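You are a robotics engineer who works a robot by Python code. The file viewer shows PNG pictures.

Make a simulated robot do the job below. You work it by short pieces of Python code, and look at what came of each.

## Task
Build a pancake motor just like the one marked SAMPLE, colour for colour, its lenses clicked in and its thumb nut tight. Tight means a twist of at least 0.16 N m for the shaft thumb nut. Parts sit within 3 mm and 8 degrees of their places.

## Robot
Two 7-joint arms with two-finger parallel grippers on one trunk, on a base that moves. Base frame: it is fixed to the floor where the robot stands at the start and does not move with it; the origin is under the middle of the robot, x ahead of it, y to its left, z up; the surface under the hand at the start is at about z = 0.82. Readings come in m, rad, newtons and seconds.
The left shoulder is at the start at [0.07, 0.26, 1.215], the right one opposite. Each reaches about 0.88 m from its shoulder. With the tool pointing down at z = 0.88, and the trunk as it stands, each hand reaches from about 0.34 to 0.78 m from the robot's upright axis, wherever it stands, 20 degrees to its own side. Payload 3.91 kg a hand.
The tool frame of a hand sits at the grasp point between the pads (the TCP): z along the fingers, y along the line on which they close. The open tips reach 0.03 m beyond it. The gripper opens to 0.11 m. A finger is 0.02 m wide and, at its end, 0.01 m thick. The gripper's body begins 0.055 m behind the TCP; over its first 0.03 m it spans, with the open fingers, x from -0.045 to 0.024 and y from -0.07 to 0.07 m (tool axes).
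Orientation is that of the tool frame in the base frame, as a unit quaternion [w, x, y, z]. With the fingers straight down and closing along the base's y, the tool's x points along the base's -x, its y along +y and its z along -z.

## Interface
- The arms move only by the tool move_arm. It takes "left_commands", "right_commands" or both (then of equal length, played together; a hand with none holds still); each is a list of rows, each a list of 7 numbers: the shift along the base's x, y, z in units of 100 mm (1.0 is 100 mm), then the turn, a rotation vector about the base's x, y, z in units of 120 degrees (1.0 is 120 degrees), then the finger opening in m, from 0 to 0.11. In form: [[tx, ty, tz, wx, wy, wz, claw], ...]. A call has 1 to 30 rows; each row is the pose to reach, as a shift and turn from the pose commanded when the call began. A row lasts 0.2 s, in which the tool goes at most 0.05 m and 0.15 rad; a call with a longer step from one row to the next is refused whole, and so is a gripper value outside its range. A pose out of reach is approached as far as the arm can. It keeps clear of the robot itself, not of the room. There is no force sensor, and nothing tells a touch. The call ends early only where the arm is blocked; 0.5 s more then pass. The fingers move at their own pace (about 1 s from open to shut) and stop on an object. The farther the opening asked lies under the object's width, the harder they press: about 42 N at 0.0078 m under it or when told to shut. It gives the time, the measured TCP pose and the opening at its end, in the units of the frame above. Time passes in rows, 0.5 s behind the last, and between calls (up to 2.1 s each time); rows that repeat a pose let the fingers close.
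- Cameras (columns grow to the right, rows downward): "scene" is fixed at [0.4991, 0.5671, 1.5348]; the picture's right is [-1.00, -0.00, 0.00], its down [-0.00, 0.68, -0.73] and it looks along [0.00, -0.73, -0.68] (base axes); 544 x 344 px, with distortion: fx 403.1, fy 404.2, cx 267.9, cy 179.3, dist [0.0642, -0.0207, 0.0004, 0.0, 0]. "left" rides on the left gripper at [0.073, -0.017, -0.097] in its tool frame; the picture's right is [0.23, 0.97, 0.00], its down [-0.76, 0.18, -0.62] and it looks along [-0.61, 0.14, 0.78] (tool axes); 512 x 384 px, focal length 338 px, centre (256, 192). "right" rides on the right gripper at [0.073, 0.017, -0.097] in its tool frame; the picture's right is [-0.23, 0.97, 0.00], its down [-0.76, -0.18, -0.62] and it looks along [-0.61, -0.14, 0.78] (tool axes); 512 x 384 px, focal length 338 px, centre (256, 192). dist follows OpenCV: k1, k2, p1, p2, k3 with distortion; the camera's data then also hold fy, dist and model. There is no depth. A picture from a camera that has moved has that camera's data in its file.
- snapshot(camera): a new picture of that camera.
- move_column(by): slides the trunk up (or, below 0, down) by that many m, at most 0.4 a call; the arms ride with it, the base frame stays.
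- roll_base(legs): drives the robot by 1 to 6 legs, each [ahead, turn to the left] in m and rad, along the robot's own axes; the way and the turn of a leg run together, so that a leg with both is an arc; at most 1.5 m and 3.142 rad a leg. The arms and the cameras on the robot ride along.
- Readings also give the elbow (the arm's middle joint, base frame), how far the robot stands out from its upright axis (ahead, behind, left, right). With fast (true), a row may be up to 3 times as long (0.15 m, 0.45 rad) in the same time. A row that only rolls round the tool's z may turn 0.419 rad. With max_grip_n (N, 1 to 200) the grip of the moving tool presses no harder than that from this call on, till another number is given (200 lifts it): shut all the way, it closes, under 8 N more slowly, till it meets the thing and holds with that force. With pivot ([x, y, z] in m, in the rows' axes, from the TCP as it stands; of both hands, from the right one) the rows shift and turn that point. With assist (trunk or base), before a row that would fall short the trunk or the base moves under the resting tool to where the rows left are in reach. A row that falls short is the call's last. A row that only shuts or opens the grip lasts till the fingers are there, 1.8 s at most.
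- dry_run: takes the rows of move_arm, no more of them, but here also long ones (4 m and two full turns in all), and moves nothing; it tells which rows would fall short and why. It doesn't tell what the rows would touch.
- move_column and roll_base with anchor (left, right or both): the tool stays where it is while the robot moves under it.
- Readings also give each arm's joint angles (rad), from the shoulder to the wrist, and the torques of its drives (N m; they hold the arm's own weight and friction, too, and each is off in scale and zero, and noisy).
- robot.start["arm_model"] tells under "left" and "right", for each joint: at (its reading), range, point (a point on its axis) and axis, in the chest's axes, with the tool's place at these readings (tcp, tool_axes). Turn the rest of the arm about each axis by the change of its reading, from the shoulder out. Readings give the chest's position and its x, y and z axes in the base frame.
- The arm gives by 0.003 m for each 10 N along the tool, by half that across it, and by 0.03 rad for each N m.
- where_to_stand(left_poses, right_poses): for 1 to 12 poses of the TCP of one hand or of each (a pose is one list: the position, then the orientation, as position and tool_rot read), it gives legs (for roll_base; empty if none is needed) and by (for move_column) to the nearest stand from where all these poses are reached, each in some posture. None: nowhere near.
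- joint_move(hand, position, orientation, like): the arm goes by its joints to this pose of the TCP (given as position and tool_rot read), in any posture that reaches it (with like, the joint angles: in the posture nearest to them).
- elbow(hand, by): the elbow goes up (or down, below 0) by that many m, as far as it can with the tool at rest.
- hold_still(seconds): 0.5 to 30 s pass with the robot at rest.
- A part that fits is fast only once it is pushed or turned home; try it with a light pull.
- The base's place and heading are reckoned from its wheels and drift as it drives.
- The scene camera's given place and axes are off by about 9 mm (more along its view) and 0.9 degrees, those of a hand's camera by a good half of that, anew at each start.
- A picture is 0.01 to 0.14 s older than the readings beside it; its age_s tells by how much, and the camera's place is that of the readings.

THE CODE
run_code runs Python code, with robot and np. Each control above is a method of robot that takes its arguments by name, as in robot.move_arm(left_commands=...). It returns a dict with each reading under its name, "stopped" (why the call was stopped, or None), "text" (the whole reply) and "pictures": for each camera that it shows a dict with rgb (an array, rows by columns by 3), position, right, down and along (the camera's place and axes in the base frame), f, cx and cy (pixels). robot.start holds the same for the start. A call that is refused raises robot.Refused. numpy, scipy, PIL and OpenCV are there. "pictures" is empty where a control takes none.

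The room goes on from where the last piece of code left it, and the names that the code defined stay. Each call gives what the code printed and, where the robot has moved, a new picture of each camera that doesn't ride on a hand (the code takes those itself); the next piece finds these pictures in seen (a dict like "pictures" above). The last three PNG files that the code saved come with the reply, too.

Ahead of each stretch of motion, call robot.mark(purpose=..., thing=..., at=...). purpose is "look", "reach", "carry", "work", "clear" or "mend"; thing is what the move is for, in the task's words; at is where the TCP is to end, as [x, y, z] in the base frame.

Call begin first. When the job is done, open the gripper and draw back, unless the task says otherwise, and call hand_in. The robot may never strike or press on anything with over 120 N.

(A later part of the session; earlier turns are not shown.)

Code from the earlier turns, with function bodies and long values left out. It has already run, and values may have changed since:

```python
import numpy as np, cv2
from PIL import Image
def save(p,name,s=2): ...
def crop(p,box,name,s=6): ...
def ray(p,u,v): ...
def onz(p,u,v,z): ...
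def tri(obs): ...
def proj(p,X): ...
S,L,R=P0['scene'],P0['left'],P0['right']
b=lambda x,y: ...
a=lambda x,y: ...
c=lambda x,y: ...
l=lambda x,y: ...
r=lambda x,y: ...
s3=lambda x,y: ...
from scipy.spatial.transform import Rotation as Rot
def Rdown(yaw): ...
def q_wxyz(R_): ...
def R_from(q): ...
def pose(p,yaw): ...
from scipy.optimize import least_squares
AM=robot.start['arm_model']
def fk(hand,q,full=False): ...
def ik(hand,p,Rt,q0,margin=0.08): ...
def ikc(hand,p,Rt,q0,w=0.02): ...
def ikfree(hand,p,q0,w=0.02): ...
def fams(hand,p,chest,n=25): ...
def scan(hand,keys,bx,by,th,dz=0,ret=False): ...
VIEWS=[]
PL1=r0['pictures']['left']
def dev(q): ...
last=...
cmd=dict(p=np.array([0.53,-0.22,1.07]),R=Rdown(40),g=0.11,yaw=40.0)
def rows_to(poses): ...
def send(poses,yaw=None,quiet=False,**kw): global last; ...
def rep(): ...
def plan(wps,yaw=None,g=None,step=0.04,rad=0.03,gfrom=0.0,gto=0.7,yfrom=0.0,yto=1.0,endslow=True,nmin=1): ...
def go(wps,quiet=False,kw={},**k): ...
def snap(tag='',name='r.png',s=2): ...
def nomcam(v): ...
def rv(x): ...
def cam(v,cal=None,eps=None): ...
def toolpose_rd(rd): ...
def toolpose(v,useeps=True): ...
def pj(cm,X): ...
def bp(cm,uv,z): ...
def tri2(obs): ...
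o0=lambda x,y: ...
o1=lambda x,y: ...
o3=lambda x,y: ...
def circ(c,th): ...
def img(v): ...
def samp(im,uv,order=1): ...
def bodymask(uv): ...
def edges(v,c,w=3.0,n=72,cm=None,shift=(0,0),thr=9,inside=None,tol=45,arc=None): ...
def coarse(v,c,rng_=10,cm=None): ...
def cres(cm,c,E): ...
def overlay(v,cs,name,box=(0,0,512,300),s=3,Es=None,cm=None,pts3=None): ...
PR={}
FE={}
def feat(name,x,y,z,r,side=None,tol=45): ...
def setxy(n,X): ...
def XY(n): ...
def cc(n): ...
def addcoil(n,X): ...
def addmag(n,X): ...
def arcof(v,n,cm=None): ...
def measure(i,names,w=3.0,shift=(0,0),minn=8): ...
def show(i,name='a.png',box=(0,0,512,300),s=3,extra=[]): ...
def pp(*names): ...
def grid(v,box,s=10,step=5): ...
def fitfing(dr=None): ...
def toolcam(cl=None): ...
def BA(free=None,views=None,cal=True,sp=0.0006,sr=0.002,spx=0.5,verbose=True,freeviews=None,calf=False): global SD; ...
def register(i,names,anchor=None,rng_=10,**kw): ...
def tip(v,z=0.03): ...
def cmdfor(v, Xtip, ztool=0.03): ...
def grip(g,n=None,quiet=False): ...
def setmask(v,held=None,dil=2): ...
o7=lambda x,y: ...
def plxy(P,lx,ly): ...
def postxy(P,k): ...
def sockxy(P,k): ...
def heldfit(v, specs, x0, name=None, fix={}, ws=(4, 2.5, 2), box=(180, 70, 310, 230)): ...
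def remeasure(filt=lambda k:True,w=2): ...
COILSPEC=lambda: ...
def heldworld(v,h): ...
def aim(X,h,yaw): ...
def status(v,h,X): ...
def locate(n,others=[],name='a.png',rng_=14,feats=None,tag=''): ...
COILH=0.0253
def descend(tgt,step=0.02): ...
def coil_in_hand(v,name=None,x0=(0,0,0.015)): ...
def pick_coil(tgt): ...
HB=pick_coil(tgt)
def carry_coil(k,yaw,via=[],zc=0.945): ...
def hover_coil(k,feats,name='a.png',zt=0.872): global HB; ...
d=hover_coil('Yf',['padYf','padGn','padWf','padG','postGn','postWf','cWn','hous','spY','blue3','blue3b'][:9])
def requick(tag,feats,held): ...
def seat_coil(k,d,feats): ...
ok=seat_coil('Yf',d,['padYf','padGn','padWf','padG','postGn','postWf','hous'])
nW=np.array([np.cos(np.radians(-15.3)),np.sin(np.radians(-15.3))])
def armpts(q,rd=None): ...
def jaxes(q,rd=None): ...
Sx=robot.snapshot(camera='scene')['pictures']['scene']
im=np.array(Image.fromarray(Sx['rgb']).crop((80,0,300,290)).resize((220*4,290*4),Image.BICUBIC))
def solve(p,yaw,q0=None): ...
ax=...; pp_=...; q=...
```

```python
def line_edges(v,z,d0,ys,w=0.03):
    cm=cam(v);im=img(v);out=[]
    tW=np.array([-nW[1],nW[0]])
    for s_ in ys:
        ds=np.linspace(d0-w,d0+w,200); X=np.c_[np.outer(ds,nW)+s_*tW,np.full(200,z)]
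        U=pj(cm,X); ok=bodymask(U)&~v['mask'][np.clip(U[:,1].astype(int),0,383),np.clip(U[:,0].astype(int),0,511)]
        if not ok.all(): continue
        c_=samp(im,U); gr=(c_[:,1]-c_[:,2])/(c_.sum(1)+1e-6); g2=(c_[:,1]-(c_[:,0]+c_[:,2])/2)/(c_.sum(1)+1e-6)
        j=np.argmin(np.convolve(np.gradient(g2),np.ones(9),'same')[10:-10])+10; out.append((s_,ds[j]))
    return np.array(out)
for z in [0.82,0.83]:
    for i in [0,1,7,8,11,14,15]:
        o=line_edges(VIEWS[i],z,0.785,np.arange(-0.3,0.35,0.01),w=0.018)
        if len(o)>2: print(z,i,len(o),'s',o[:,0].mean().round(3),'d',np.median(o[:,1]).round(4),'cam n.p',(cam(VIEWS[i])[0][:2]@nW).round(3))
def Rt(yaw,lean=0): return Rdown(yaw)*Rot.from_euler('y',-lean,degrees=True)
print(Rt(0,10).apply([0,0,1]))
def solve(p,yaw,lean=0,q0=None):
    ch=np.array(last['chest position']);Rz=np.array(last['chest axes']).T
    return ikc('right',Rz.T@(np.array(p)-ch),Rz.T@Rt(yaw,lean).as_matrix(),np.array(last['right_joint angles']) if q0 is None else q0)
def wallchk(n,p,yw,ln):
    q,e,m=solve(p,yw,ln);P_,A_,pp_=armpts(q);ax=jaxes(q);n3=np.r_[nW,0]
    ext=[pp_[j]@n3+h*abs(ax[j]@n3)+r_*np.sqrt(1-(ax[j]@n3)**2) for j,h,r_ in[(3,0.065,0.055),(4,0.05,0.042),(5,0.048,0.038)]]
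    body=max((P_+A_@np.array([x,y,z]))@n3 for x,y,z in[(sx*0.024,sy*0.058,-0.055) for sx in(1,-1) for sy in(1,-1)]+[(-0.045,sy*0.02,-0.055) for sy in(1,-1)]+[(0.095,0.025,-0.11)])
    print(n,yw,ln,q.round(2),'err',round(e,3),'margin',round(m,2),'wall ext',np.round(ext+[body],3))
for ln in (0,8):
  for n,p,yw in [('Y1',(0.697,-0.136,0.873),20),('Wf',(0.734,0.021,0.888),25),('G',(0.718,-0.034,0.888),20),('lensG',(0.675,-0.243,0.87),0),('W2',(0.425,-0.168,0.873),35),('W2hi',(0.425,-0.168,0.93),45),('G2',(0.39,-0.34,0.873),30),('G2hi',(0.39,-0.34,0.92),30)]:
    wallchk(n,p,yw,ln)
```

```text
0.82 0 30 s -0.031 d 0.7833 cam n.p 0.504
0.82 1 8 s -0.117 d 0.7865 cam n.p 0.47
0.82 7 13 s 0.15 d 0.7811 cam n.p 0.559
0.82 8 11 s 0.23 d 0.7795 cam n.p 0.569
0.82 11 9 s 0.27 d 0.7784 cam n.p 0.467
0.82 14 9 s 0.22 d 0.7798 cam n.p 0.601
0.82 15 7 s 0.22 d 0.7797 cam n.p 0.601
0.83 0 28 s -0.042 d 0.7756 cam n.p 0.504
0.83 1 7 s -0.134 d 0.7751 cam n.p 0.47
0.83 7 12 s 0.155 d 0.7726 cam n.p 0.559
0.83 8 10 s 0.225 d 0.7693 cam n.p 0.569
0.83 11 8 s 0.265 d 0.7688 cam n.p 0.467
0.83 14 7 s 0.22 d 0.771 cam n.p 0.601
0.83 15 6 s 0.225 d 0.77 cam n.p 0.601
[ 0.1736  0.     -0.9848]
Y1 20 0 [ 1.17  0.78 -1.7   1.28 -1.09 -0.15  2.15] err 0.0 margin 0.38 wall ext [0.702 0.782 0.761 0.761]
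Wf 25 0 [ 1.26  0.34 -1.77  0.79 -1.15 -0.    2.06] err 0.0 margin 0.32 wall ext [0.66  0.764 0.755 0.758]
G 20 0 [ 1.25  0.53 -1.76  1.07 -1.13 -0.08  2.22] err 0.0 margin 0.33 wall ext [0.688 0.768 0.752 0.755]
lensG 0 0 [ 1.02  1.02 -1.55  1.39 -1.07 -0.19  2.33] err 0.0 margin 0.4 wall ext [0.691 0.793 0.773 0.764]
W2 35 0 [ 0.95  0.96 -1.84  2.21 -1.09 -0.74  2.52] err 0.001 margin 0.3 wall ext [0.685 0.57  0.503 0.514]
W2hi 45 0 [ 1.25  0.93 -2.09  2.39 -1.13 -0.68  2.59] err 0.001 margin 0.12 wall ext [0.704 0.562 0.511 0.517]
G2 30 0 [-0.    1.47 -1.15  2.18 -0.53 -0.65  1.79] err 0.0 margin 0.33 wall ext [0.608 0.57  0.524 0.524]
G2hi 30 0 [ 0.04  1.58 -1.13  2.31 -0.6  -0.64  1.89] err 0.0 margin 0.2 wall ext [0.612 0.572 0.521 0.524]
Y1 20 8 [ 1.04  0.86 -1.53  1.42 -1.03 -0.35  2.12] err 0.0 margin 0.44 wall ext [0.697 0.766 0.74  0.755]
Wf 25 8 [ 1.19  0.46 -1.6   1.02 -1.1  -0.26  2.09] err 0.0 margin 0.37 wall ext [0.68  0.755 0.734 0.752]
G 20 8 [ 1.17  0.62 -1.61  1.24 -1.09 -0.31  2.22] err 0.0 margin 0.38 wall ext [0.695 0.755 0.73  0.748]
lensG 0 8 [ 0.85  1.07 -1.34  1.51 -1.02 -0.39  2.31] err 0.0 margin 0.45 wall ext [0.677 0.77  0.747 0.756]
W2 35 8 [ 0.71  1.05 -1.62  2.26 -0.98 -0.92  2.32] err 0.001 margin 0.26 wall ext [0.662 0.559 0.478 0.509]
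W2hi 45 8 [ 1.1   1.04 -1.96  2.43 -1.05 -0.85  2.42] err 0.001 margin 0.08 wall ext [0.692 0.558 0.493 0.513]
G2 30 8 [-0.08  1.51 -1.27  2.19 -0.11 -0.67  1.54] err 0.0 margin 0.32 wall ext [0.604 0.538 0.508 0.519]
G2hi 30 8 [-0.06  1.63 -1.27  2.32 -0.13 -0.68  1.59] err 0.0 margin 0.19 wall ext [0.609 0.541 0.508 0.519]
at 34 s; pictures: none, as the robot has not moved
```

```python
cmd['lean']=0.0
def Rl(lean): return Rot.from_euler('y',-lean,degrees=True).as_matrix()
_plan0=plan
def plan(wps,lean=None,lfrom=0.0,lto=1.0,**k):
    l0=cmd['lean']; l1=l0 if lean is None else lean
    k['nmin']=max(k.get('nmin',1),int(np.ceil(abs(l1-l0)/(lto-lfrom)/4.0*1.4)))
    ps,y1=_plan0(wps,**k); n=len(ps)
    u=np.arange(1,n+1)/n; ac=0.25; vm=1/(1-ac)
    s=np.where(u<ac,vm*u*u/(2*ac),np.where(u>1-ac,1-vm*(1-u)**2/(2*ac),vm*(u-ac/2)))
    out=[(p,R_*Rot.from_euler('y',-(l0+(l1-l0)*np.clip((si-lfrom)/(lto-lfrom),0,1)),degrees=True),g) for (p,R_,g),si in zip(ps,s)]
    return out,y1,l1
def maxstep(ps):
    P_=[cmd['p']]+[p[0] for p in ps];R_=[cmd['R']]+[p[1] for p in ps]
    return max(np.linalg.norm(P_[i+1]-P_[i]) for i in range(len(ps))),max((R_[i+1]*R_[i].inv()).magnitude() for i in range(len(ps)))
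def go(wps,quiet=False,kw={},dry=False,**k):
    if np.ndim(wps[0])==0: wps=[wps]
    ps,y1,l1=plan(wps,**k)
    while maxstep(ps)[0]>0.049 or maxstep(ps)[1]>0.147:
        k['nmin']=len(ps)+1; ps,y1,l1=plan(wps,**k)
    if dry or len(ps)>8:
        dr_=robot.dry_run(right_commands=rows_to(ps[:30]))
        if dry: print(len(ps),dr_['text']); return dr_
        if DRYOK and DRYOK not in dr_['text']: raise RuntimeError('dry run: '+dr_['text'])
    while len(ps)>30:
        send(ps[:30],quiet=True,**kw); ps=ps[30:]
        if last['stopped']: raise RuntimeError('stopped')
    send(ps,yaw=y1,quiet=True,**kw); cmd['lean']=l1
    if not quiet: rep()
    if last['stopped']: raise RuntimeError('stopped')
    return last
DRYOK=None
def vlean(v): return v['cmd'].get('lean',0.0)
def ucam(v):
    C_,M_,f_=toolcam(); L_=Rl(vlean(v)); return L_@C_,L_@M_,f_
def upose(v):
    P_,A_=toolpose(v); return P_,A_@Rl(vlean(v)).T
def setmask(v,held=None,dil=2):
    g=v['rd']['right_finger_gap']; m=np.zeros((384,512),np.uint8)
    def hull(tc,X): cv2.fillConvexPoly(m,cv2.convexHull(pj(tc,np.array(X)).round().astype(np.int32)),1)
    for s in(-1,1):
        for z0,z1,t0,t1,w0,w1 in[(0.0305,0.011,0.012,0.013,0.0102,0.011),(0.013,-0.03,0.018,0.020,0.011,0.014)]:
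            hull(toolcam(),[(x*w,s*(g/2+y*t),z) for z,t,w in((z0,t0,w0),(z1,t1,w1)) for x in(-1,1) for y in(0,1)])
    v['fmask']=cv2.dilate(m,np.ones((2*dil+1,)*2,np.uint8))>0
    for (x,y,z0,z1,r_) in (held or []):
        th=np.linspace(0,2*np.pi,40); hull(ucam(v),np.r_[circ([x,y,z0,r_],th),circ([x,y,z1,r_],th)])
    v['mask']=cv2.dilate(m,np.ones((2*dil+1,)*2,np.uint8))>0
def heldfit(v,specs,x0,name=None,fix={},ws=(4,2.5,2),box=(170,60,320,230),quiet=False):
    tc=ucam(v); vv=dict(rgb=v['rgb'],mask=v['fmask']); x=np.array(x0,float)
    for w in ws:
        Es=[edges(vv,np.r_[x[:2],x[2]+dz,r_],w=w,cm=tc,tol=tol,arc=arc,n=90) for dz,r_,arc,tol in specs]
        def f(x):
            return np.concatenate([cres(tc,np.r_[x[:2],x[2]+dz,r_],E) for (dz,r_,_,_),E in zip(specs,Es) if len(E)]+[np.repeat([(x[k]-val)/sd for k,(val,sd) in fix.items()],9)*0.3])
        s=least_squares(f,x,loss='cauchy',f_scale=0.5,x_scale=0.001); x=s.x
    if name: overlay(vv,[np.r_[x[:2],x[2]+dz,r_] for dz,r_,_,_ in specs],name,box,5,Es,cm=tc)
    if not quiet: print('held (mm)',(x*1000).round(2),'res',np.median(np.abs(s.fun)).round(2),'n',[len(E) for E in Es])
    return x
def status(v,h,X):
    P_,A_=upose(v); H=P_+A_@np.array(h)
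    print('true-cmd mm',((P_-v['cmd']['p'])*1000).round(2),'tilt',Rot.from_matrix(toolpose(v)[1]@v['cmd']['R'].inv().as_matrix()).as_rotvec().round(4),'target-held mm',((np.array(X)-H)*1000).round(2))
    return np.array(X)-H
def coil_in_hand(v,name=None,x0=None):
    if x0 is None: x0=(GX(vlean(v),0.015),0,0.03*np.cos(np.radians(vlean(v)))-0.015)
    tc=ucam(v); vv=dict(rgb=v['rgb'])
    sh=coarse(vv,np.r_[x0,PR['coil_r']],7,cm=tc); X=bp(tc,pj(tc,np.array(x0))+sh,x0[2])
    hx=heldfit(v,COILSPEC(),X,name,fix={2:(x0[2],0.001),1:(0.0002,0.0003)},ws=(2.5,1.8,1.5))
    return hx+[0,0,COILH]
def GX(lean,depth): # x of the part's axis in the upright frame, pad centre at mid overlap
    return -(0.03-depth/2)*np.sin(np.radians(lean))
def graspU(lean,depth): return np.array([GX(lean,depth),0,0.03*np.cos(np.radians(lean))-depth])  # part's top centre
def cmdgrasp(v,top,depth):
    P_,A_=upose(v); return v['cmd']['p']+np.array(top)-(P_+A_@graspU(vlean(v),depth))
def pregrasp(top,yaw,lean,depth,clear=0.014):
    return np.array(top)-Rdown(yaw).apply(graspU(lean,depth))+[0,0,depth+clear]
robot.mark(purpose='clear',thing='yellow coil',at=[0.694,0.063,0.975])
grip(0.048,quiet=True)
t_=pregrasp(np.r_[XY('Y1'),PR['coil_z']],15,12,0.015)
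robot.mark(purpose='reach',thing='yellow coil',at=[float(t_[0]),float(t_[1]),0.873])
wp=[np.r_[cmd['p'][:2],0.985],np.r_[t_[:2],0.985],t_]
kwv=dict(yaw=15,lean=12,yfrom=0.15,yto=0.85,lfrom=0.12,lto=0.55,g=0.052,gfrom=0.2,rad=0.04)
dr_=go(wp,dry=True,**kwv);print(dr_)
```

```text
12 every row is in reach
{'stopped': None, 'text': 'every row is in reach', 'every row is in reach': '', 'pictures': {}}
at 35 s; pictures: scene
```

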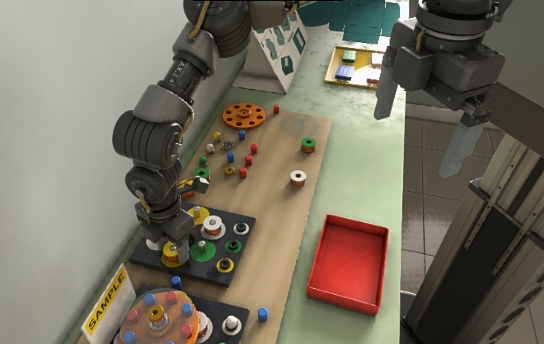

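```python
DRYOK='every row is in reach'
go(wp,**kwv)
def wallnow():
    q=np.array(last['right_joint angles']);P_,A_,pp_=armpts(q);ax=jaxes(q);n3=np.r_[nW,0]
    print('wall ext',np.round([pp_[j]@n3+h*abs(ax[j]@n3)+r_*np.sqrt(1-(ax[j]@n3)**2) for j,h,r_ in[(3,0.065,0.055),(4,0.05,0.042),(5,0.048,0.038)]],3))
wallnow()
```

```text
t 37.4 pos [ 0.6931 -0.1375  0.8995] err mm [-0.3 -0.2 -1.2] rot [ 0.004 -0.     0.003] gap 0.0525 
  q [ 1.307  0.892 -1.937  1.59  -0.852 -0.33   2.393] tq [19.8   4.29  7.19 -0.12  0.25 -0.52  0.07]
wall ext [0.707 0.741 0.718]
at 37 s; pictures: scene
```

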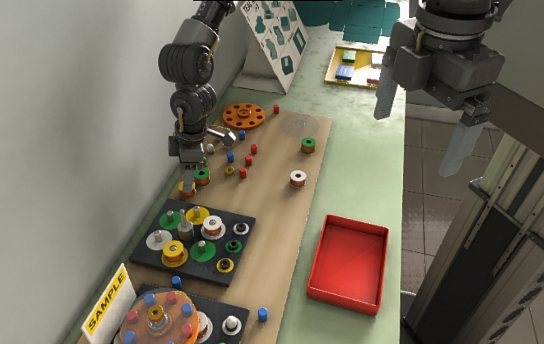

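```python
v=locate('Y1',['G1','G1h'])
tgt=cmdgrasp(v,np.r_[XY('Y1'),PR['coil_z']],0.015);print(tgt,tgt-cmd['p'])
```

```text
view 17 preY1
shift px [-2.  0.] moved mm [0.01 0.01] eps [-0.1  0.8 -0.9  0.2  0.5  0.1] n [58, 24, 29]
[ 0.6937 -0.1373  0.8734] [ 0.0003 -0.     -0.0273]
at 37 s; pictures: a.png
```

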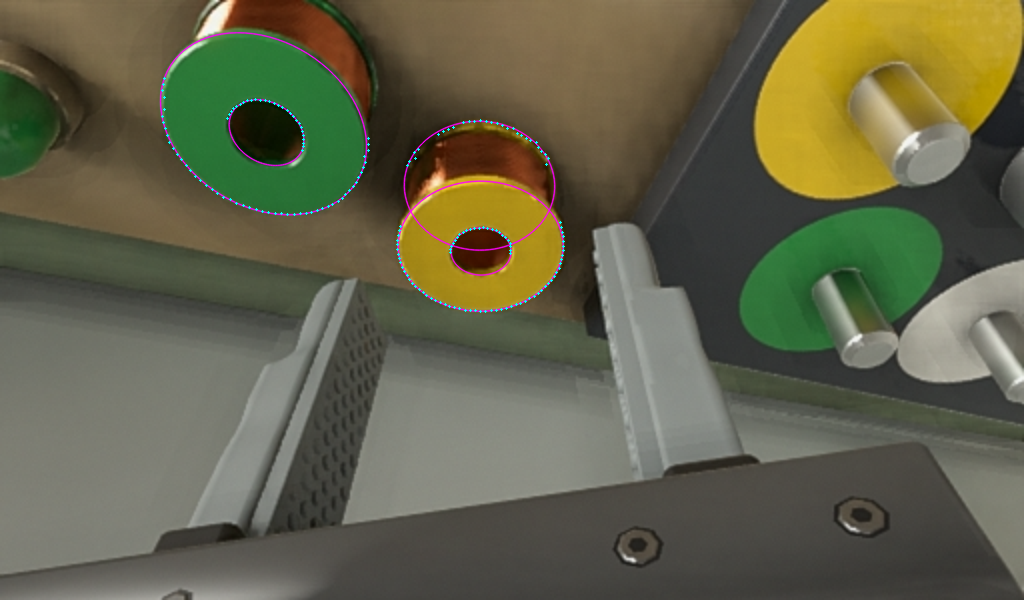

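```python
measure(17,['padY','padG','padWf','postY','postG'],w=2.5)
HB=pick_coil(tgt)
carry_coil('Y',15,zc=0.94)
```

```text
t 40.1 pos [ 0.6947 -0.1347  0.873 ] err mm [ 1.   2.6 -0.4] rot [ 0.003 -0.     0.003] gap 0.0393 
  q [ 1.25   0.86  -1.936  1.52  -0.798 -0.328  2.354] tq [18.83  4.55  6.83 -0.15  0.33 -0.48  0.03]
view 18 grasp
held (mm) [-3.62  0.04 15.98] res 0.15 n [22, 47, 19]
t 42.0 pos [ 0.6585 -0.0502  0.9191] err mm [ 0.5 -0.5 -0.2] rot [ 0.003 -0.     0.003] gap 0.0393 
  q [ 1.337  0.723 -1.899  1.681 -1.004 -0.41   2.653] tq [21.65  3.27  7.96  0.14  0.23 -0.48  0.04]
at 42 s; pictures: scene, b.png
```

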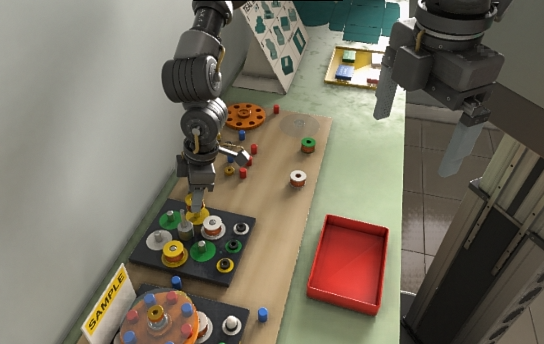

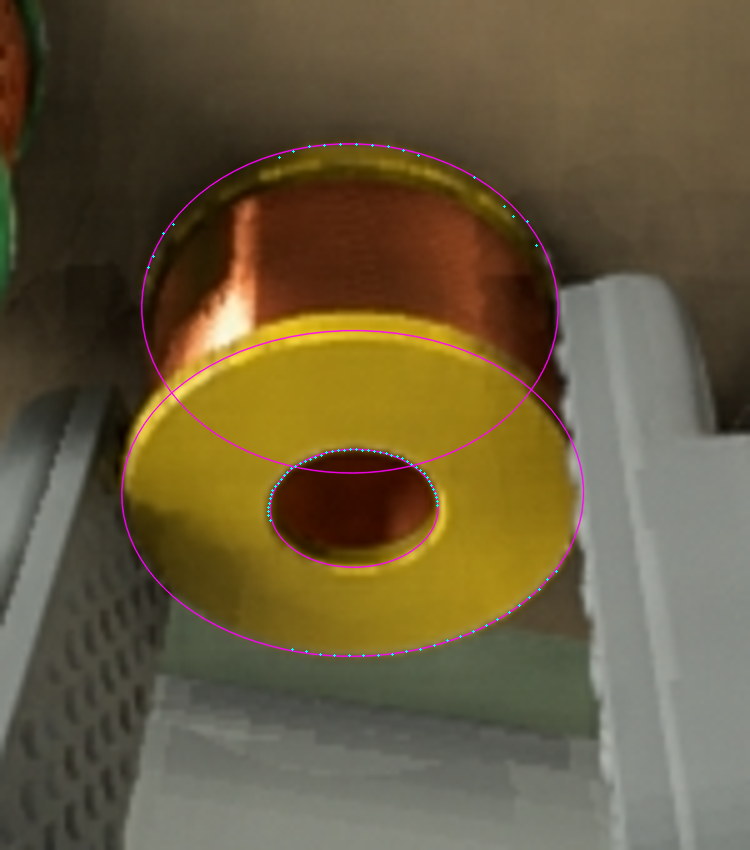

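```python
FY=['padY','padG','padWf','postG','cWn','hous','cYf','padGn']
d=hover_coil('Y',FY)
```

```text
view 19 hoverY
held (mm) [-3.59  0.03 15.97] res 0.13 n [22, 47, 33]
{'padY': (56, 0.25), 'padWf': (19, 0.06), 'postG': (13, 0.06), 'cWn': (54, 0.36), 'hous': (33, 0.18), 'cYf': (54, 0.11), 'padGn': (37, 0.19)}
true-cmd mm [ 0.44  0.07 -0.32] tilt [ 0.0039 -0.0003  0.0025] target-held mm [-0.42 -0.23 -5.69]
at 42 s; pictures: a.png
```

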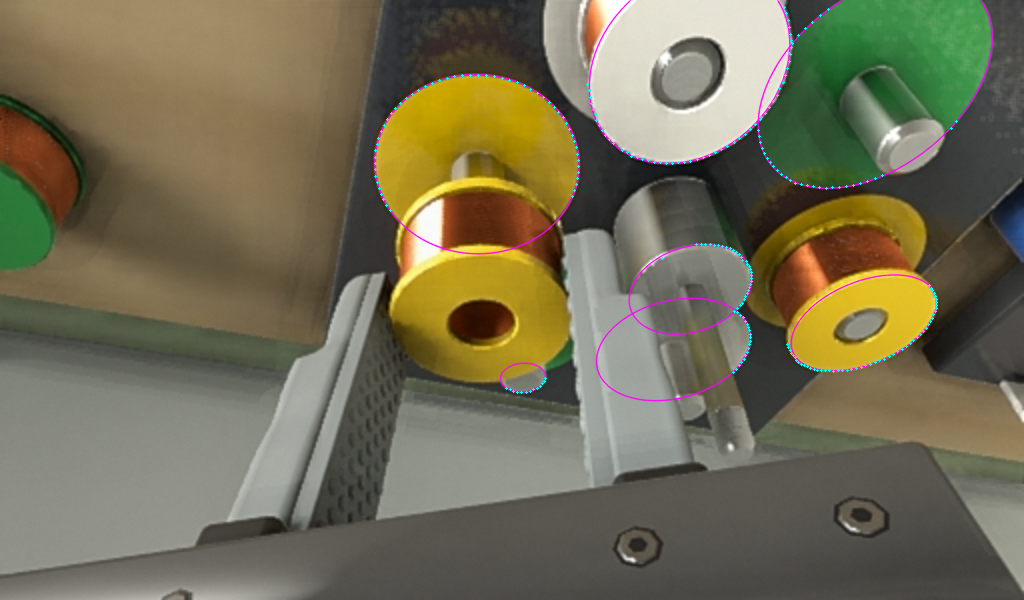

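```python
ok=seat_coil('Y',d,FY);print(ok)
def leave_to(name_from,n,thing,top,yaw,lean,depth,g,gopen,zc=0.985,via=[],**k):
    robot.mark(purpose='clear',thing=name_from,at=[float(cmd['p'][0]),float(cmd['p'][1]),zc])
    grip(gopen,quiet=True)
    t_=pregrasp(top,yaw,lean,depth)
    robot.mark(purpose='reach',thing=thing,at=[float(t_[0]),float(t_[1]),float(t_[2]-depth-0.014)])
    kk=dict(yaw=yaw,lean=lean,yfrom=0.2,yto=0.85,lfrom=0.2,lto=0.7,g=g,gfrom=0.25,rad=0.035);kk.update(k)
    go([np.r_[cmd['p'][:2],zc]]+via+[np.r_[t_[:2],max(t_[2]+0.02,min(zc,t_[2]+0.05))],t_],**kk); wallnow()
if ok:
    leave_to('yellow coil','G1','green coil',np.r_[XY('G1'),PR['coil_z']],35,12,0.015,0.052,0.046,zc=0.945)
```

```text
view 20 insY
held (mm) [-3.57  0.05 15.93] res 0.1 n [21, 47, 31]
true-cmd mm [ 0.2   0.34 -0.97] tilt [0.0025 0.0009 0.0038] target-held mm [  0.32  -0.23 -17.09]
t 43.4 pos [ 0.6579 -0.0507  0.9067] err mm [ 0.3 -0.8  0.1] rot [0.    0.001 0.002] gap 0.0393 
  q [ 1.309  0.712 -1.902  1.651 -0.977 -0.417  2.63 ] tq [21.91  3.26  8.51 -0.04  0.71 -0.72  0.05]
view 21 seatY
held (mm) [-3.63  0.09 16.05] res 0.13 n [21, 47, 29]
true-cmd mm [ 0.59 -0.03  0.25] tilt [ 0.0029 -0.0018  0.003 ] target-held mm [-0.24  0.07 -0.62]
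t 44.4 pos [ 0.6582 -0.05    0.8893] err mm [ 0.6 -0.1  0.3] rot [0.    0.001 0.002] gap 0.0393 
  q [ 1.274  0.702 -1.904  1.611 -0.939 -0.426  2.595] tq [19.35  2.94  7.07 -0.27  0.49 -0.45  0.01]
True
t 47.2 pos [ 0.6641 -0.1814  0.8996] err mm [ 0.5  1.3 -1.1] rot [-0.    -0.003  0.002] gap 0.0521 
  q [ 1.286  1.044 -1.965  1.698 -0.749 -0.304  1.965] tq [16.33  5.61  6.62 -0.35  0.54 -0.55 -0.04]
wall ext [0.7   0.735 0.712]
at 47 s; pictures: scene, a.png
```

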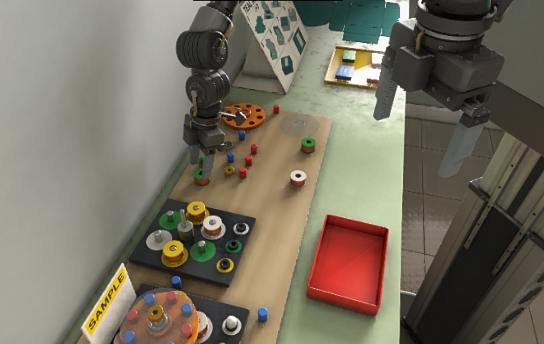

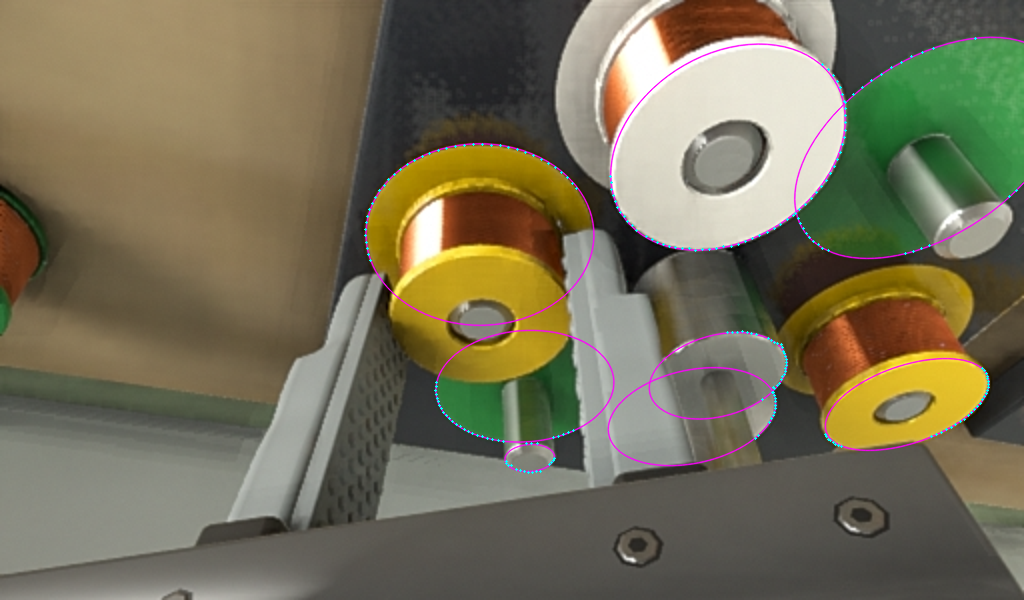

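```python
v=locate('G1',['nut'],feats=['G1','G1h'])
tgt=cmdgrasp(v,np.r_[XY('G1'),PR['coil_z']],0.015);print(tgt,tgt-cmd['p'])
```

```text
view 22 preG1
shift px [ 1. -1.] moved mm [-0. -0.] eps [-0.2 -0.7  0.5 -0.2 -0.1 -0. ] n [57, 24]
[ 0.664  -0.185   0.8712] [ 0.0004 -0.0023 -0.0295]
at 47 s; pictures: a.png
```

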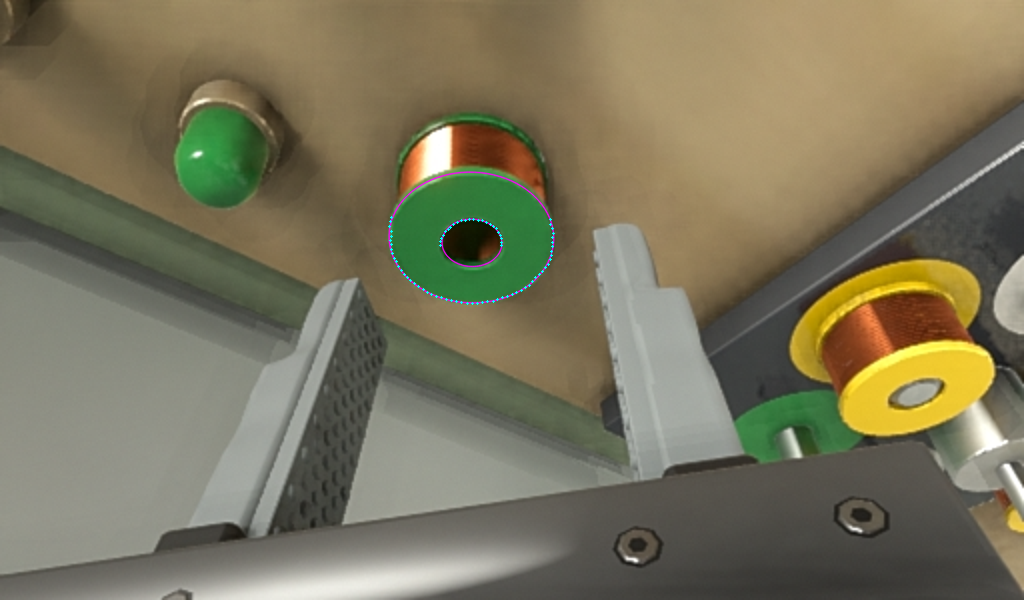

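```python
def bpx(uv,x):
    C_,M_,f_=toolcam(); d=M_@np.array([(uv[0]-256)/f_,(uv[1]-192)/f_,1]); return C_+d*(x-C_[0])/d[0]
for x in [0.010,0.013,0.016]:
    print(x,[bpx(np.array(u)/2,x).round(4) for u in [(757,458),(670,467),(742,455),(657,288),(686,289),(645,240),(597,230)]])
print([bpx(np.array(u)/2,0.014).round(4) for u in [(160,538),(235,523)]])
for yw in (44,55): wallchk('G',(0.715,-0.037,0.888),yw,12)
wallchk('Wf',(0.729,0.02,0.888),14,12)
```

```text
0.01 [array([ 0.01  ,  0.0424, -0.0435]), array([ 0.01  ,  0.0313, -0.0428]), array([ 0.01  ,  0.0407, -0.0426]), array([0.01  , 0.0366, 0.0013]), array([ 0.01  ,  0.0415, -0.0008]), array([0.01  , 0.0372, 0.0199]), array([0.01  , 0.0281, 0.0285])]
0.013 [array([ 0.013 ,  0.0417, -0.0462]), array([ 0.013 ,  0.031 , -0.0455]), array([ 0.013 ,  0.0401, -0.0453]), array([ 0.013 ,  0.0361, -0.0034]), array([ 0.013 ,  0.0408, -0.0054]), array([0.013 , 0.0367, 0.0144]), array([0.013 , 0.028 , 0.0226])]
0.016 [array([ 0.016 ,  0.0409, -0.0489]), array([ 0.016 ,  0.0308, -0.0483]), array([ 0.016 ,  0.0394, -0.0481]), array([ 0.016 ,  0.0356, -0.0081]), array([ 0.016 ,  0.0401, -0.01  ]), array([0.016 , 0.0361, 0.0089]), array([0.016 , 0.0279, 0.0167])]
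[array([ 0.014 , -0.0407, -0.0455]), array([ 0.014 , -0.0293, -0.0448])]
G 44 12 [ 1.12  0.69 -1.56  1.31 -0.99 -0.3   1.76] err 0.0 margin 0.48 wall ext [0.697 0.755 0.731 0.755]
G 55 12 [ 1.13  0.69 -1.59  1.29 -0.97 -0.24  1.56] err 0.0 margin 0.49 wall ext [0.698 0.76  0.738 0.758]
Wf 14 12 [ 1.12  0.49 -1.48  1.11 -1.11 -0.44  2.27] err 0.0 margin 0.36 wall ext [0.68  0.744 0.715 0.737]
at 47 s; pictures: none, as the robot has not moved
```

```python
HB=pick_coil(tgt)
carry_coil('G',40,zc=0.94);wallnow()
```

```text
t 49.9 pos [ 0.6648 -0.1844  0.8696] err mm [ 0.8  0.6 -1.6] rot [ 0.004 -0.002  0.   ] gap 0.0393 
  q [ 1.211  1.012 -1.963  1.616 -0.674 -0.293  1.918] tq [16.53  6.16  6.5  -0.5   0.29 -0.41  0.04]
view 23 grasp
held (mm) [-3.84 -0.03 12.27] res 0.19 n [29, 47, 29]
t 52.2 pos [ 0.7156 -0.0376  0.914 ] err mm [ 0.6 -0.5 -1.6] rot [-0.002  0.002 -0.003] gap 0.0393 
  q [ 1.339  0.684 -1.906  1.415 -0.88  -0.202  2.026] tq [23.36  3.2   7.59 -0.24  0.44 -0.46  0.03]
wall ext [0.703 0.739 0.721]
at 52 s; pictures: scene, b.png
```

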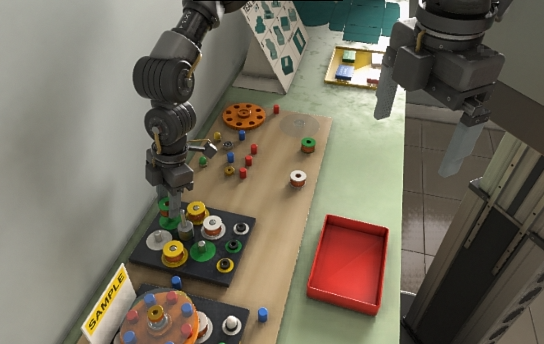

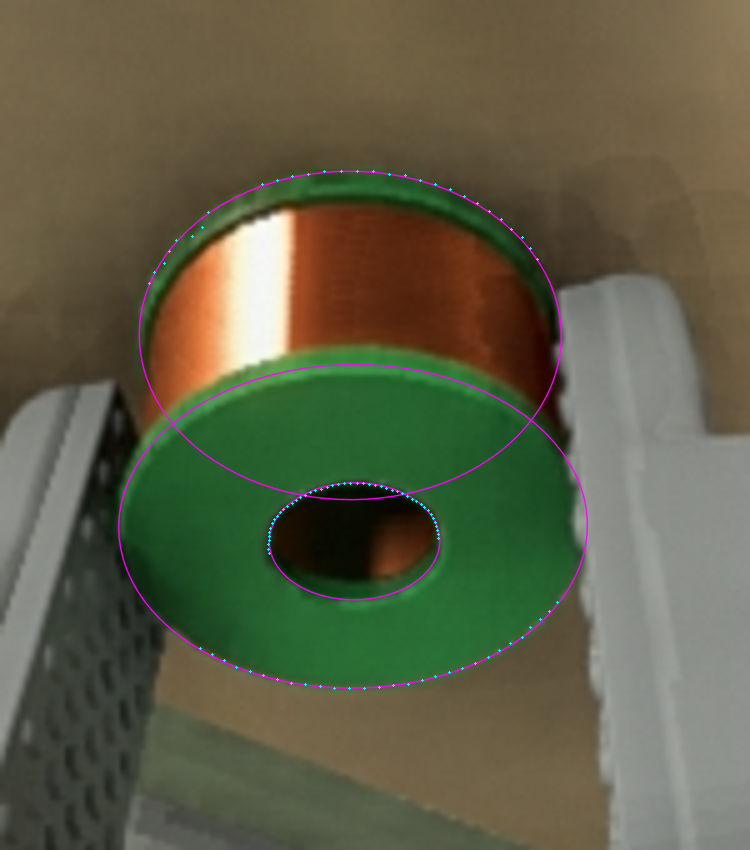

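```python
FG=['padG','padWf','postWf','cY','hous','cYf','padGn','postGn']
d=hover_coil('G',FG)
```

```text
view 24 hoverG
held (mm) [-3.52  0.05 11.93] res 0.15 n [28, 47, 32]
{'padG': (47, 0.22), 'padWf': (23, 0.22), 'cY': (43, 0.45), 'hous': (61, 0.24), 'cYf': (35, 0.2), 'padGn': (38, 0.18), 'postGn': (9, 0.21)}
true-cmd mm [-0.03  0.17 -2.32] tilt [ 0.0002 -0.0015 -0.0054] target-held mm [ 0.26 -0.02 -4.02]
at 52 s; pictures: a.png
```

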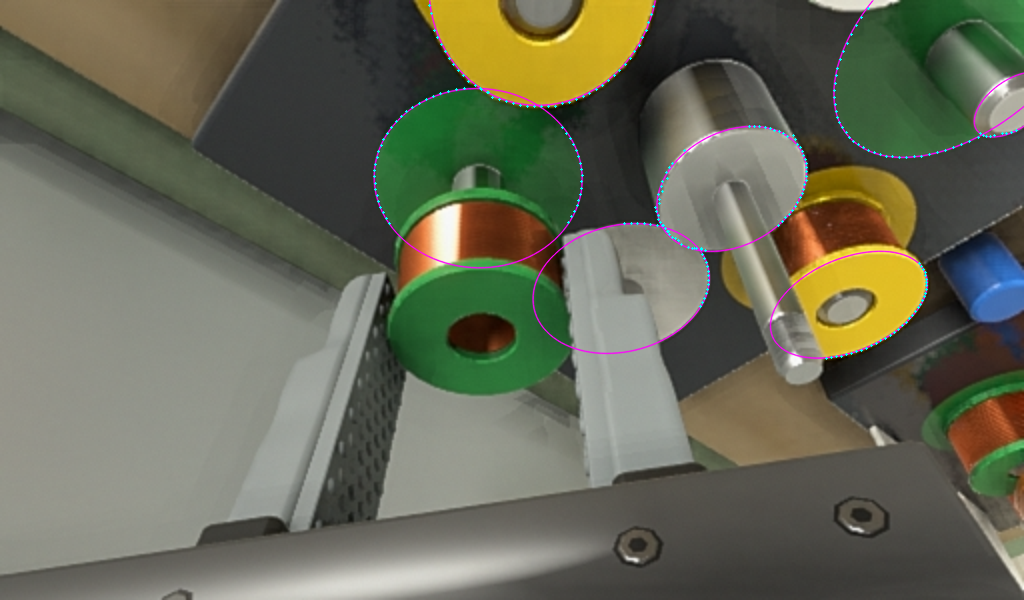

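```python
bb=lambda x,y:np.array([170+x/8-0.44,90+y/8-0.44]); aa=lambda x,y:np.array([70+x/6-.42,190+y/6-.42])
mz=PR['mag_z']+0.001;cz=PR['coil_z']
KP=[(bb(673,445),np.r_[XY('red3'),mz]),(bb(630,537),np.r_[XY('red2'),mz]),(bb(585,635),np.r_[XY('red1'),mz]),(bb(576,335),np.r_[XY('blue1'),mz]),(bb(484,510),np.r_[XY('blue2'),mz]),
(bb(812,642),np.r_[XY('W1old'),cz]),(bb(252,665),np.r_[XY('G1'),cz]),(bb(135,764),np.r_[XY('Y1'),cz]),(aa(1183,459),np.r_[XY('Y2'),cz]),(aa(1158,725),np.r_[XY('blue4'),mz]),
(aa(535,300),cc('padWf')[:3]),(aa(628,398),cc('padYf')[:3]),(aa(798,365),cc('padGn')[:3]),(aa(860,240),cc('padWn')[:3]),(aa(931,453),cc('spY')[:3]),(aa(1027,233),cc('spW')[:3]),(aa(673,122),cc('shaft')[:3])]
def scn(x):
    p=dict(S);M=np.array([S['right'],S['down'],S['along']]).T@rv(x[3:]);p.update(position=S['position']+x[:3],right=M[:,0],down=M[:,1],along=M[:,2]);return p
s=least_squares(lambda x:np.r_[np.ravel([proj(scn(x),X)-u for u,X in KP])/0.3,x[:3]/0.01,x[3:]/0.015],np.zeros(6),x_scale=0.01)
SC=scn(s.x);print(s.x,np.abs(s.fun[:-6]).mean()*0.3)
for n,u,z in [('W2',bb(1027,685),cz),('G2',bb(1110,413),cz),('red4',bb(851,128),mz),('blue3',aa(637,537),mz),('rotor',bb(592,175),0.855),('cover',bb(1033,262),0.845),('lensY',bb(378,355),0.855),('lensW',bb(322,450),0.855),('lensG',bb(262,550),0.855)]:
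    X=onz(SC,*u,z);print(n,X)
    if n in('W2','G2'): addcoil(n,X);FE[n+'h']['side']=('bot',100)
    if n in('red4','blue3'): addmag(n,X)
ok=seat_coil('G',d,FG);print(ok)
if ok:
    leave_to('green coil','W2','white coil',np.r_[XY('W2'),PR['coil_z']],40,10,0.015,0.056,0.046,zc=0.945,via=[(0.67,-0.09,0.95)],lfrom=0.4,lto=0.9)
```

```text
[ 0.0028 -0.0032  0.0124 -0.0119  0.0038 -0.0062] 0.1235359016824731
W2 [ 0.4246 -0.1742  0.8574]
G2 [ 0.3893 -0.311   0.8574]
red4 [ 0.4765 -0.485   0.8568]
blue3 [0.6789 0.1247 0.8568]
rotor [ 0.5741 -0.4549  0.855 ]
cover [ 0.4097 -0.4158  0.845 ]
lensY [ 0.644  -0.3433  0.855 ]
lensW [ 0.6579 -0.2904  0.855 ]
lensG [ 0.6719 -0.2384  0.855 ]
view 25 insG
held (mm) [-3.34  0.12 11.71] res 0.12 n [29, 47, 32]
true-cmd mm [ 0.14 -0.12 -0.89] tilt [ 0.0001 -0.0015 -0.0044] target-held mm [  0.02   0.36 -19.35]
t 53.5 pos [ 0.7157 -0.0386  0.904 ] err mm [ 0.4 -1.5 -0.5] rot [-0.     0.003 -0.002] gap 0.0393 
  q [ 1.319  0.677 -1.906  1.393 -0.862 -0.201  2.011] tq [22.89  4.3   7.52 -1.    0.46 -0.66 -0.01]
view 26 seatG
held (mm) [-3.49  0.07 11.97] res 0.14 n [28, 47, 33]
true-cmd mm [-0.07 -0.21  0.19] tilt [ 0.0007 -0.0034 -0.0044] target-held mm [ 0.02  0.37 -0.33]
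t 54.6 pos [ 0.7153 -0.038   0.8851] err mm [-0.  -0.9  0.4] rot [-0.     0.003 -0.002] gap 0.0393 
  q [ 1.299  0.656 -1.941  1.353 -0.813 -0.19   2.   ] tq [21.86  4.32  7.11 -1.21  0.35 -0.59 -0.02]
True
t 59.1 pos [ 0.4211 -0.1765  0.9006] err mm [-0.5  0.2 -0.3] rot [0.003 0.003 0.001] gap 0.0562 
  q [ 1.023  1.082 -2.039  2.344 -0.74  -0.932  2.204] tq [10.46  7.83  4.41  3.76  0.34 -0.51  0.02]
wall ext [0.683 0.557 0.474]
at 59 s; pictures: scene, a.png
```

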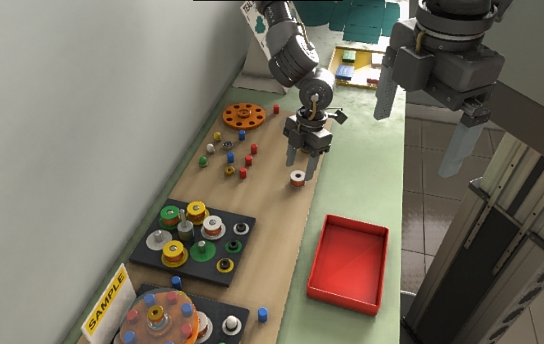

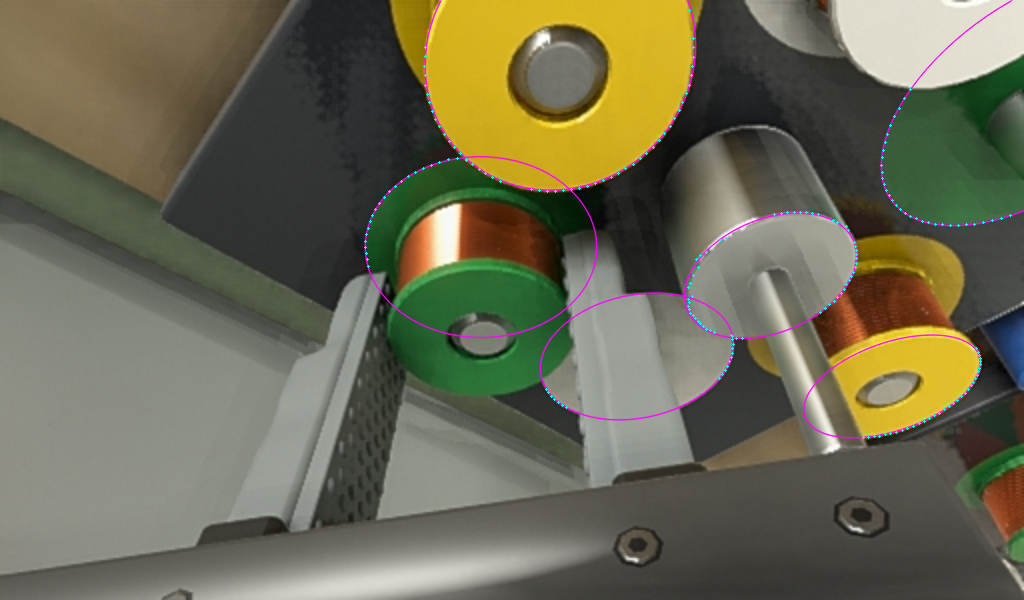

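```python
v=locate('W2',['red1','red1b','red2','red2b'],feats=['W2','W2h','W2b'])
tgt=cmdgrasp(v,np.r_[XY('W2'),PR['coil_z']],0.015);print(tgt,tgt-cmd['p'])
```

```text
view 27 preW2
shift px [-2.  1.] moved mm [ 0.78 -0.68] eps [-0.3 -0.2 -0.5  0.   1.5 -0.2] n [58, 23, 34]
[ 0.4226 -0.1778  0.8723] [ 0.001  -0.001  -0.0286]
at 59 s; pictures: a.png
```

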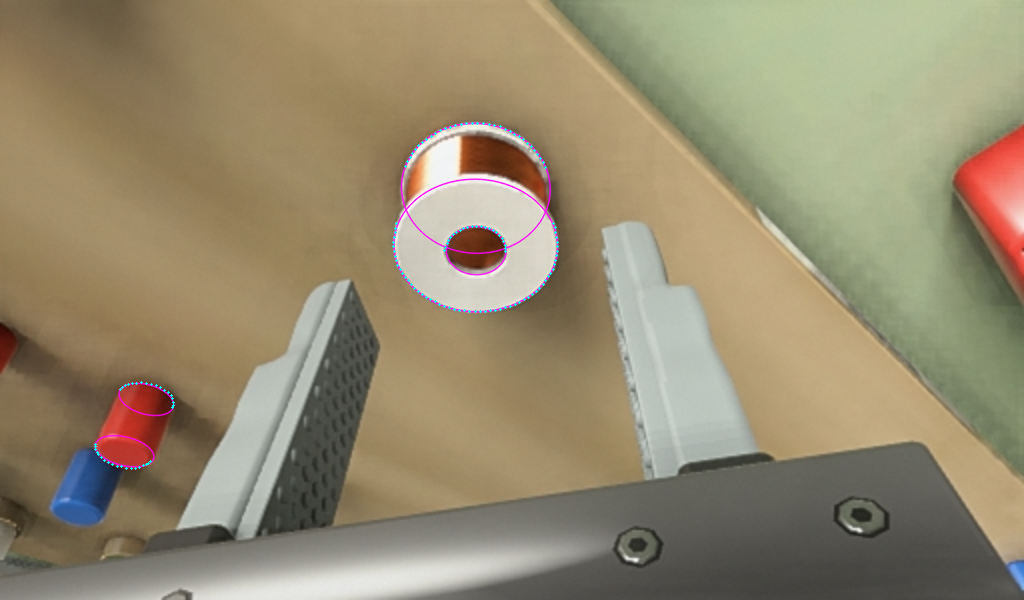

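```python
HB=pick_coil(tgt)
t_=aim(postxy(PR,'Wf')+[0.872+0.006],HB,14)
robot.mark(purpose='carry',thing='white coil',at=[float(t_[0]),float(t_[1]),0.888])
go([np.r_[cmd['p'][:2],0.92],(0.62,-0.05,0.988),np.r_[t_[:2],0.988],t_],yaw=14,rad=0.025,yfrom=0.35,yto=0.8);wallnow()
```

```text
t 61.6 pos [ 0.4226 -0.1767  0.8741] err mm [0.  1.1 1.8] rot [0.004 0.001 0.001] gap 0.0392 
  q [ 0.976  1.075 -2.056  2.274 -0.607 -0.923  2.08 ] tq [10.13  7.69  4.08  3.87  0.39 -0.6  -0.03]
view 28 grasp
held (mm) [-3.13  0.03 16.06] res 0.15 n [23, 48, 34]
t 65.5 pos [0.7328 0.021  0.9185] err mm [ 1.7  0.5 -0.9] rot [0.    0.001 0.003] gap 0.0392 
  q [ 1.379  0.464 -1.941  1.208 -0.988 -0.15   2.536] tq [25.86  2.52  7.54 -1.46  0.16 -0.6   0.05]
wall ext [0.681 0.724 0.713]
at 66 s; pictures: scene, b.png
```

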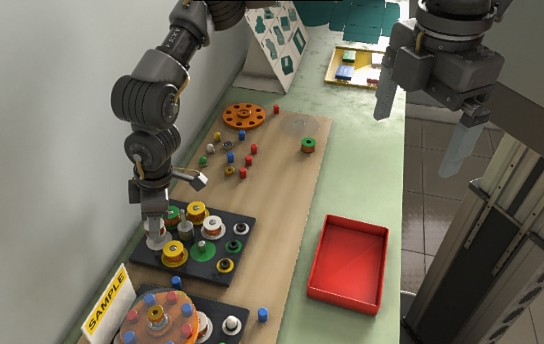

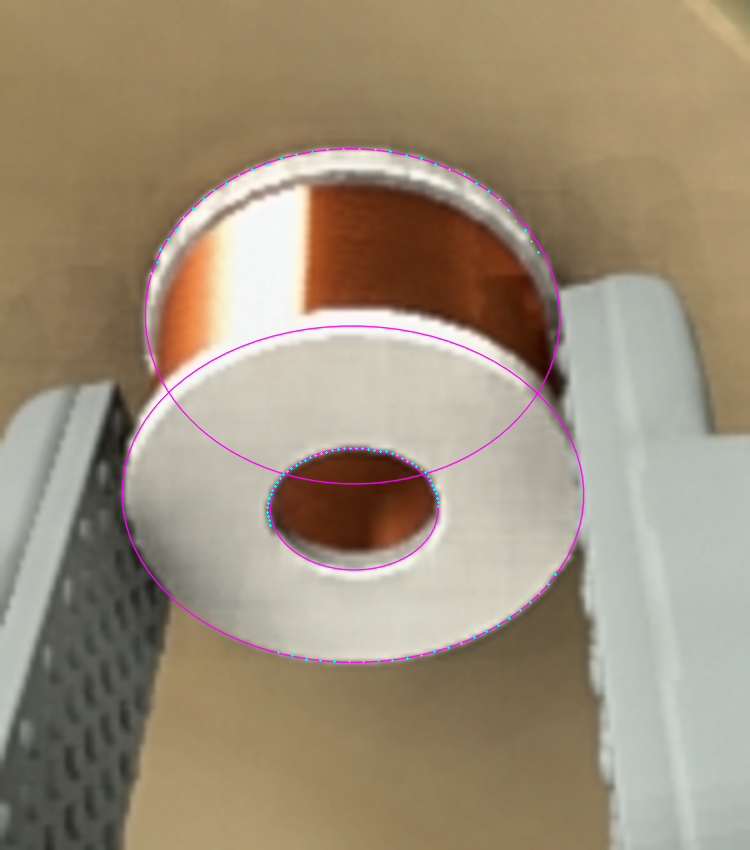

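```python
FWf=['padWf','cG','hous','cYf','shaft','padYf','padG']
for n in ['padYf','padG','padY','padWn']: FE[n]['tol']=35
d=hover_coil('Wf',FWf)
```

```text
view 29 hoverWf
held (mm) [-3.2   0.03 16.23] res 0.1 n [18, 48, 32]
{'padWf': (55, 0.1), 'cG': (51, 0.4), 'hous': (33, 0.35), 'cYf': (53, 0.33), 'shaft': (19, 0.26), 'padYf': (16, 0.16), 'padG': (23, 0.06)}
true-cmd mm [0.88 1.67 0.02] tilt [-0.0009  0.0008 -0.0003] target-held mm [-0.92 -1.65 -5.85]
at 66 s; pictures: a.png
```

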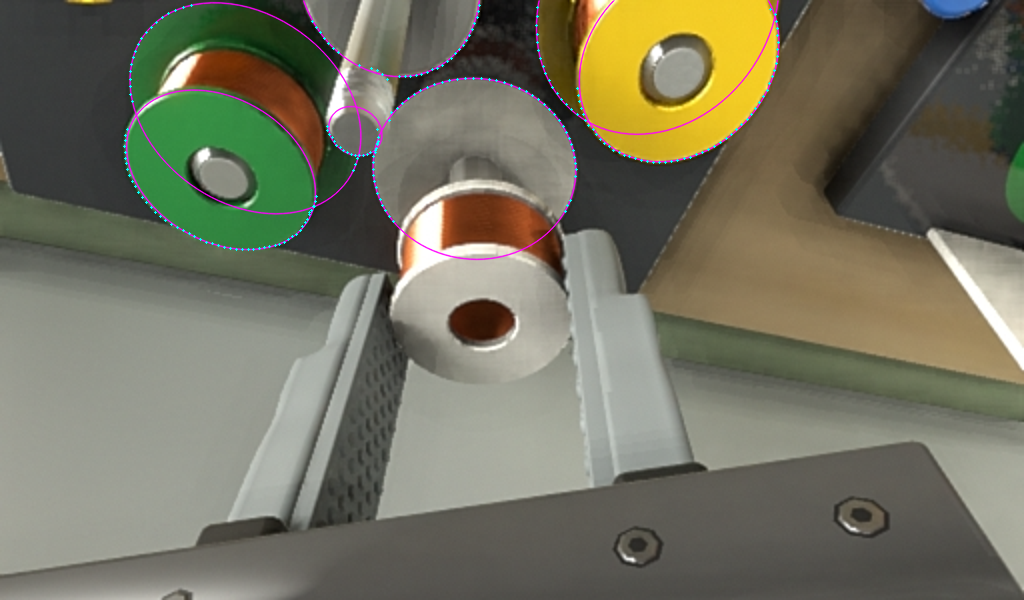

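```python
ok=seat_coil('Wf',d*[0.85,0.85,1],FWf);print(ok)
if ok:
    leave_to('white coil','G2','green coil',np.r_[XY('G2'),PR['coil_z']],35,0,0.015,0.056,0.046,zc=0.985,via=[(0.62,-0.07,0.985)],lfrom=0.3,lto=0.8,rad=0.025)
```

```text
view 30 insWf
held (mm) [-3.22  0.07 16.25] res 0.1 n [14, 48, 29]
true-cmd mm [0.4  1.56 0.86] tilt [ 0.0002  0.0009 -0.0004] target-held mm [  0.33  -0.23 -18.53]
t 66.9 pos [0.7301 0.0196 0.9072] err mm [-0.2  0.5  0.7] rot [0.    0.003 0.003] gap 0.0392 
  q [ 1.356  0.459 -1.941  1.187 -0.969 -0.154  2.522] tq [25.37  1.9   7.14 -2.03  0.5  -0.66 -0.03]
view 31 seatWf
held (mm) [-3.21  0.04 16.23] res 0.17 n [16, 48, 27]
true-cmd mm [0.34 1.02 2.38] tilt [ 0.0028 -0.0026 -0.0021] target-held mm [ 0.25  0.24 -1.05]
t 67.9 pos [0.73   0.0199 0.8909] err mm [-0.3  0.8  3.4] rot [ 0.001 -0.001  0.001] gap 0.0392 
  q [ 1.319  0.443 -1.943  1.136 -0.935 -0.154  2.494] tq [21.9   2.11  6.02 -0.77  0.04 -0.26  0.04]
True
t 73.4 pos [ 0.3887 -0.312   0.9014] err mm [-0.6 -1.  -0. ] rot [0. 0. 0.] gap 0.0564 
  q [ 1.005  1.443 -2.149  2.3   -0.581 -0.716  1.887] tq [ 5.75  9.49  3.16  3.23  0.05 -0.37 -0.06]
wall ext [0.637 0.569 0.509]
at 73 s; pictures: scene, a.png
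```

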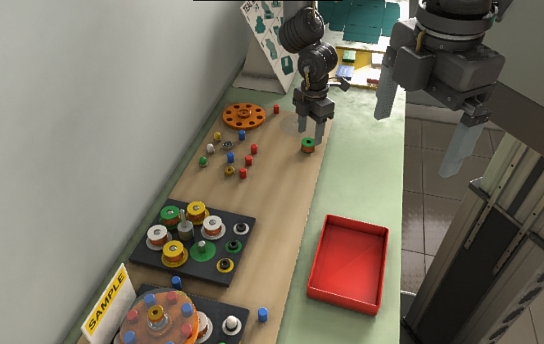

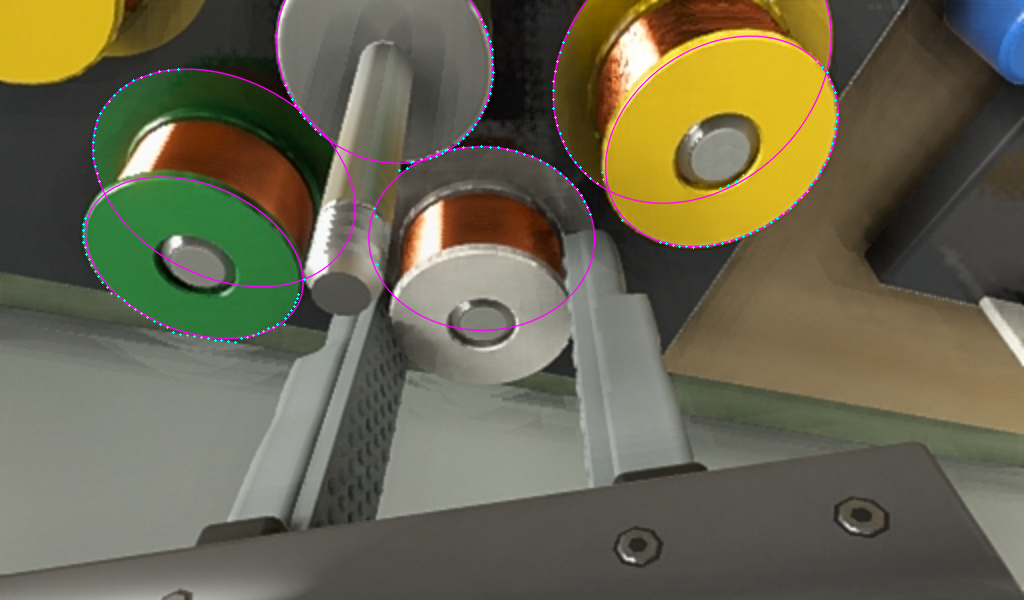

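```python
v=locate('G2',[],feats=['G2','G2h'])
tgt=cmdgrasp(v,np.r_[XY('G2'),PR['coil_z']],0.015);print(tgt,tgt-cmd['p'])
```

```text
view 32 preG2
shift px [2. 0.] moved mm [0.63 1.22] eps [-0.  -0.   0.8 -0.1 -0.1 -0. ] n [58, 24]
[ 0.3909 -0.3099  0.8721] [ 0.0016  0.0011 -0.0293]
at 73 s; pictures: a.png
```

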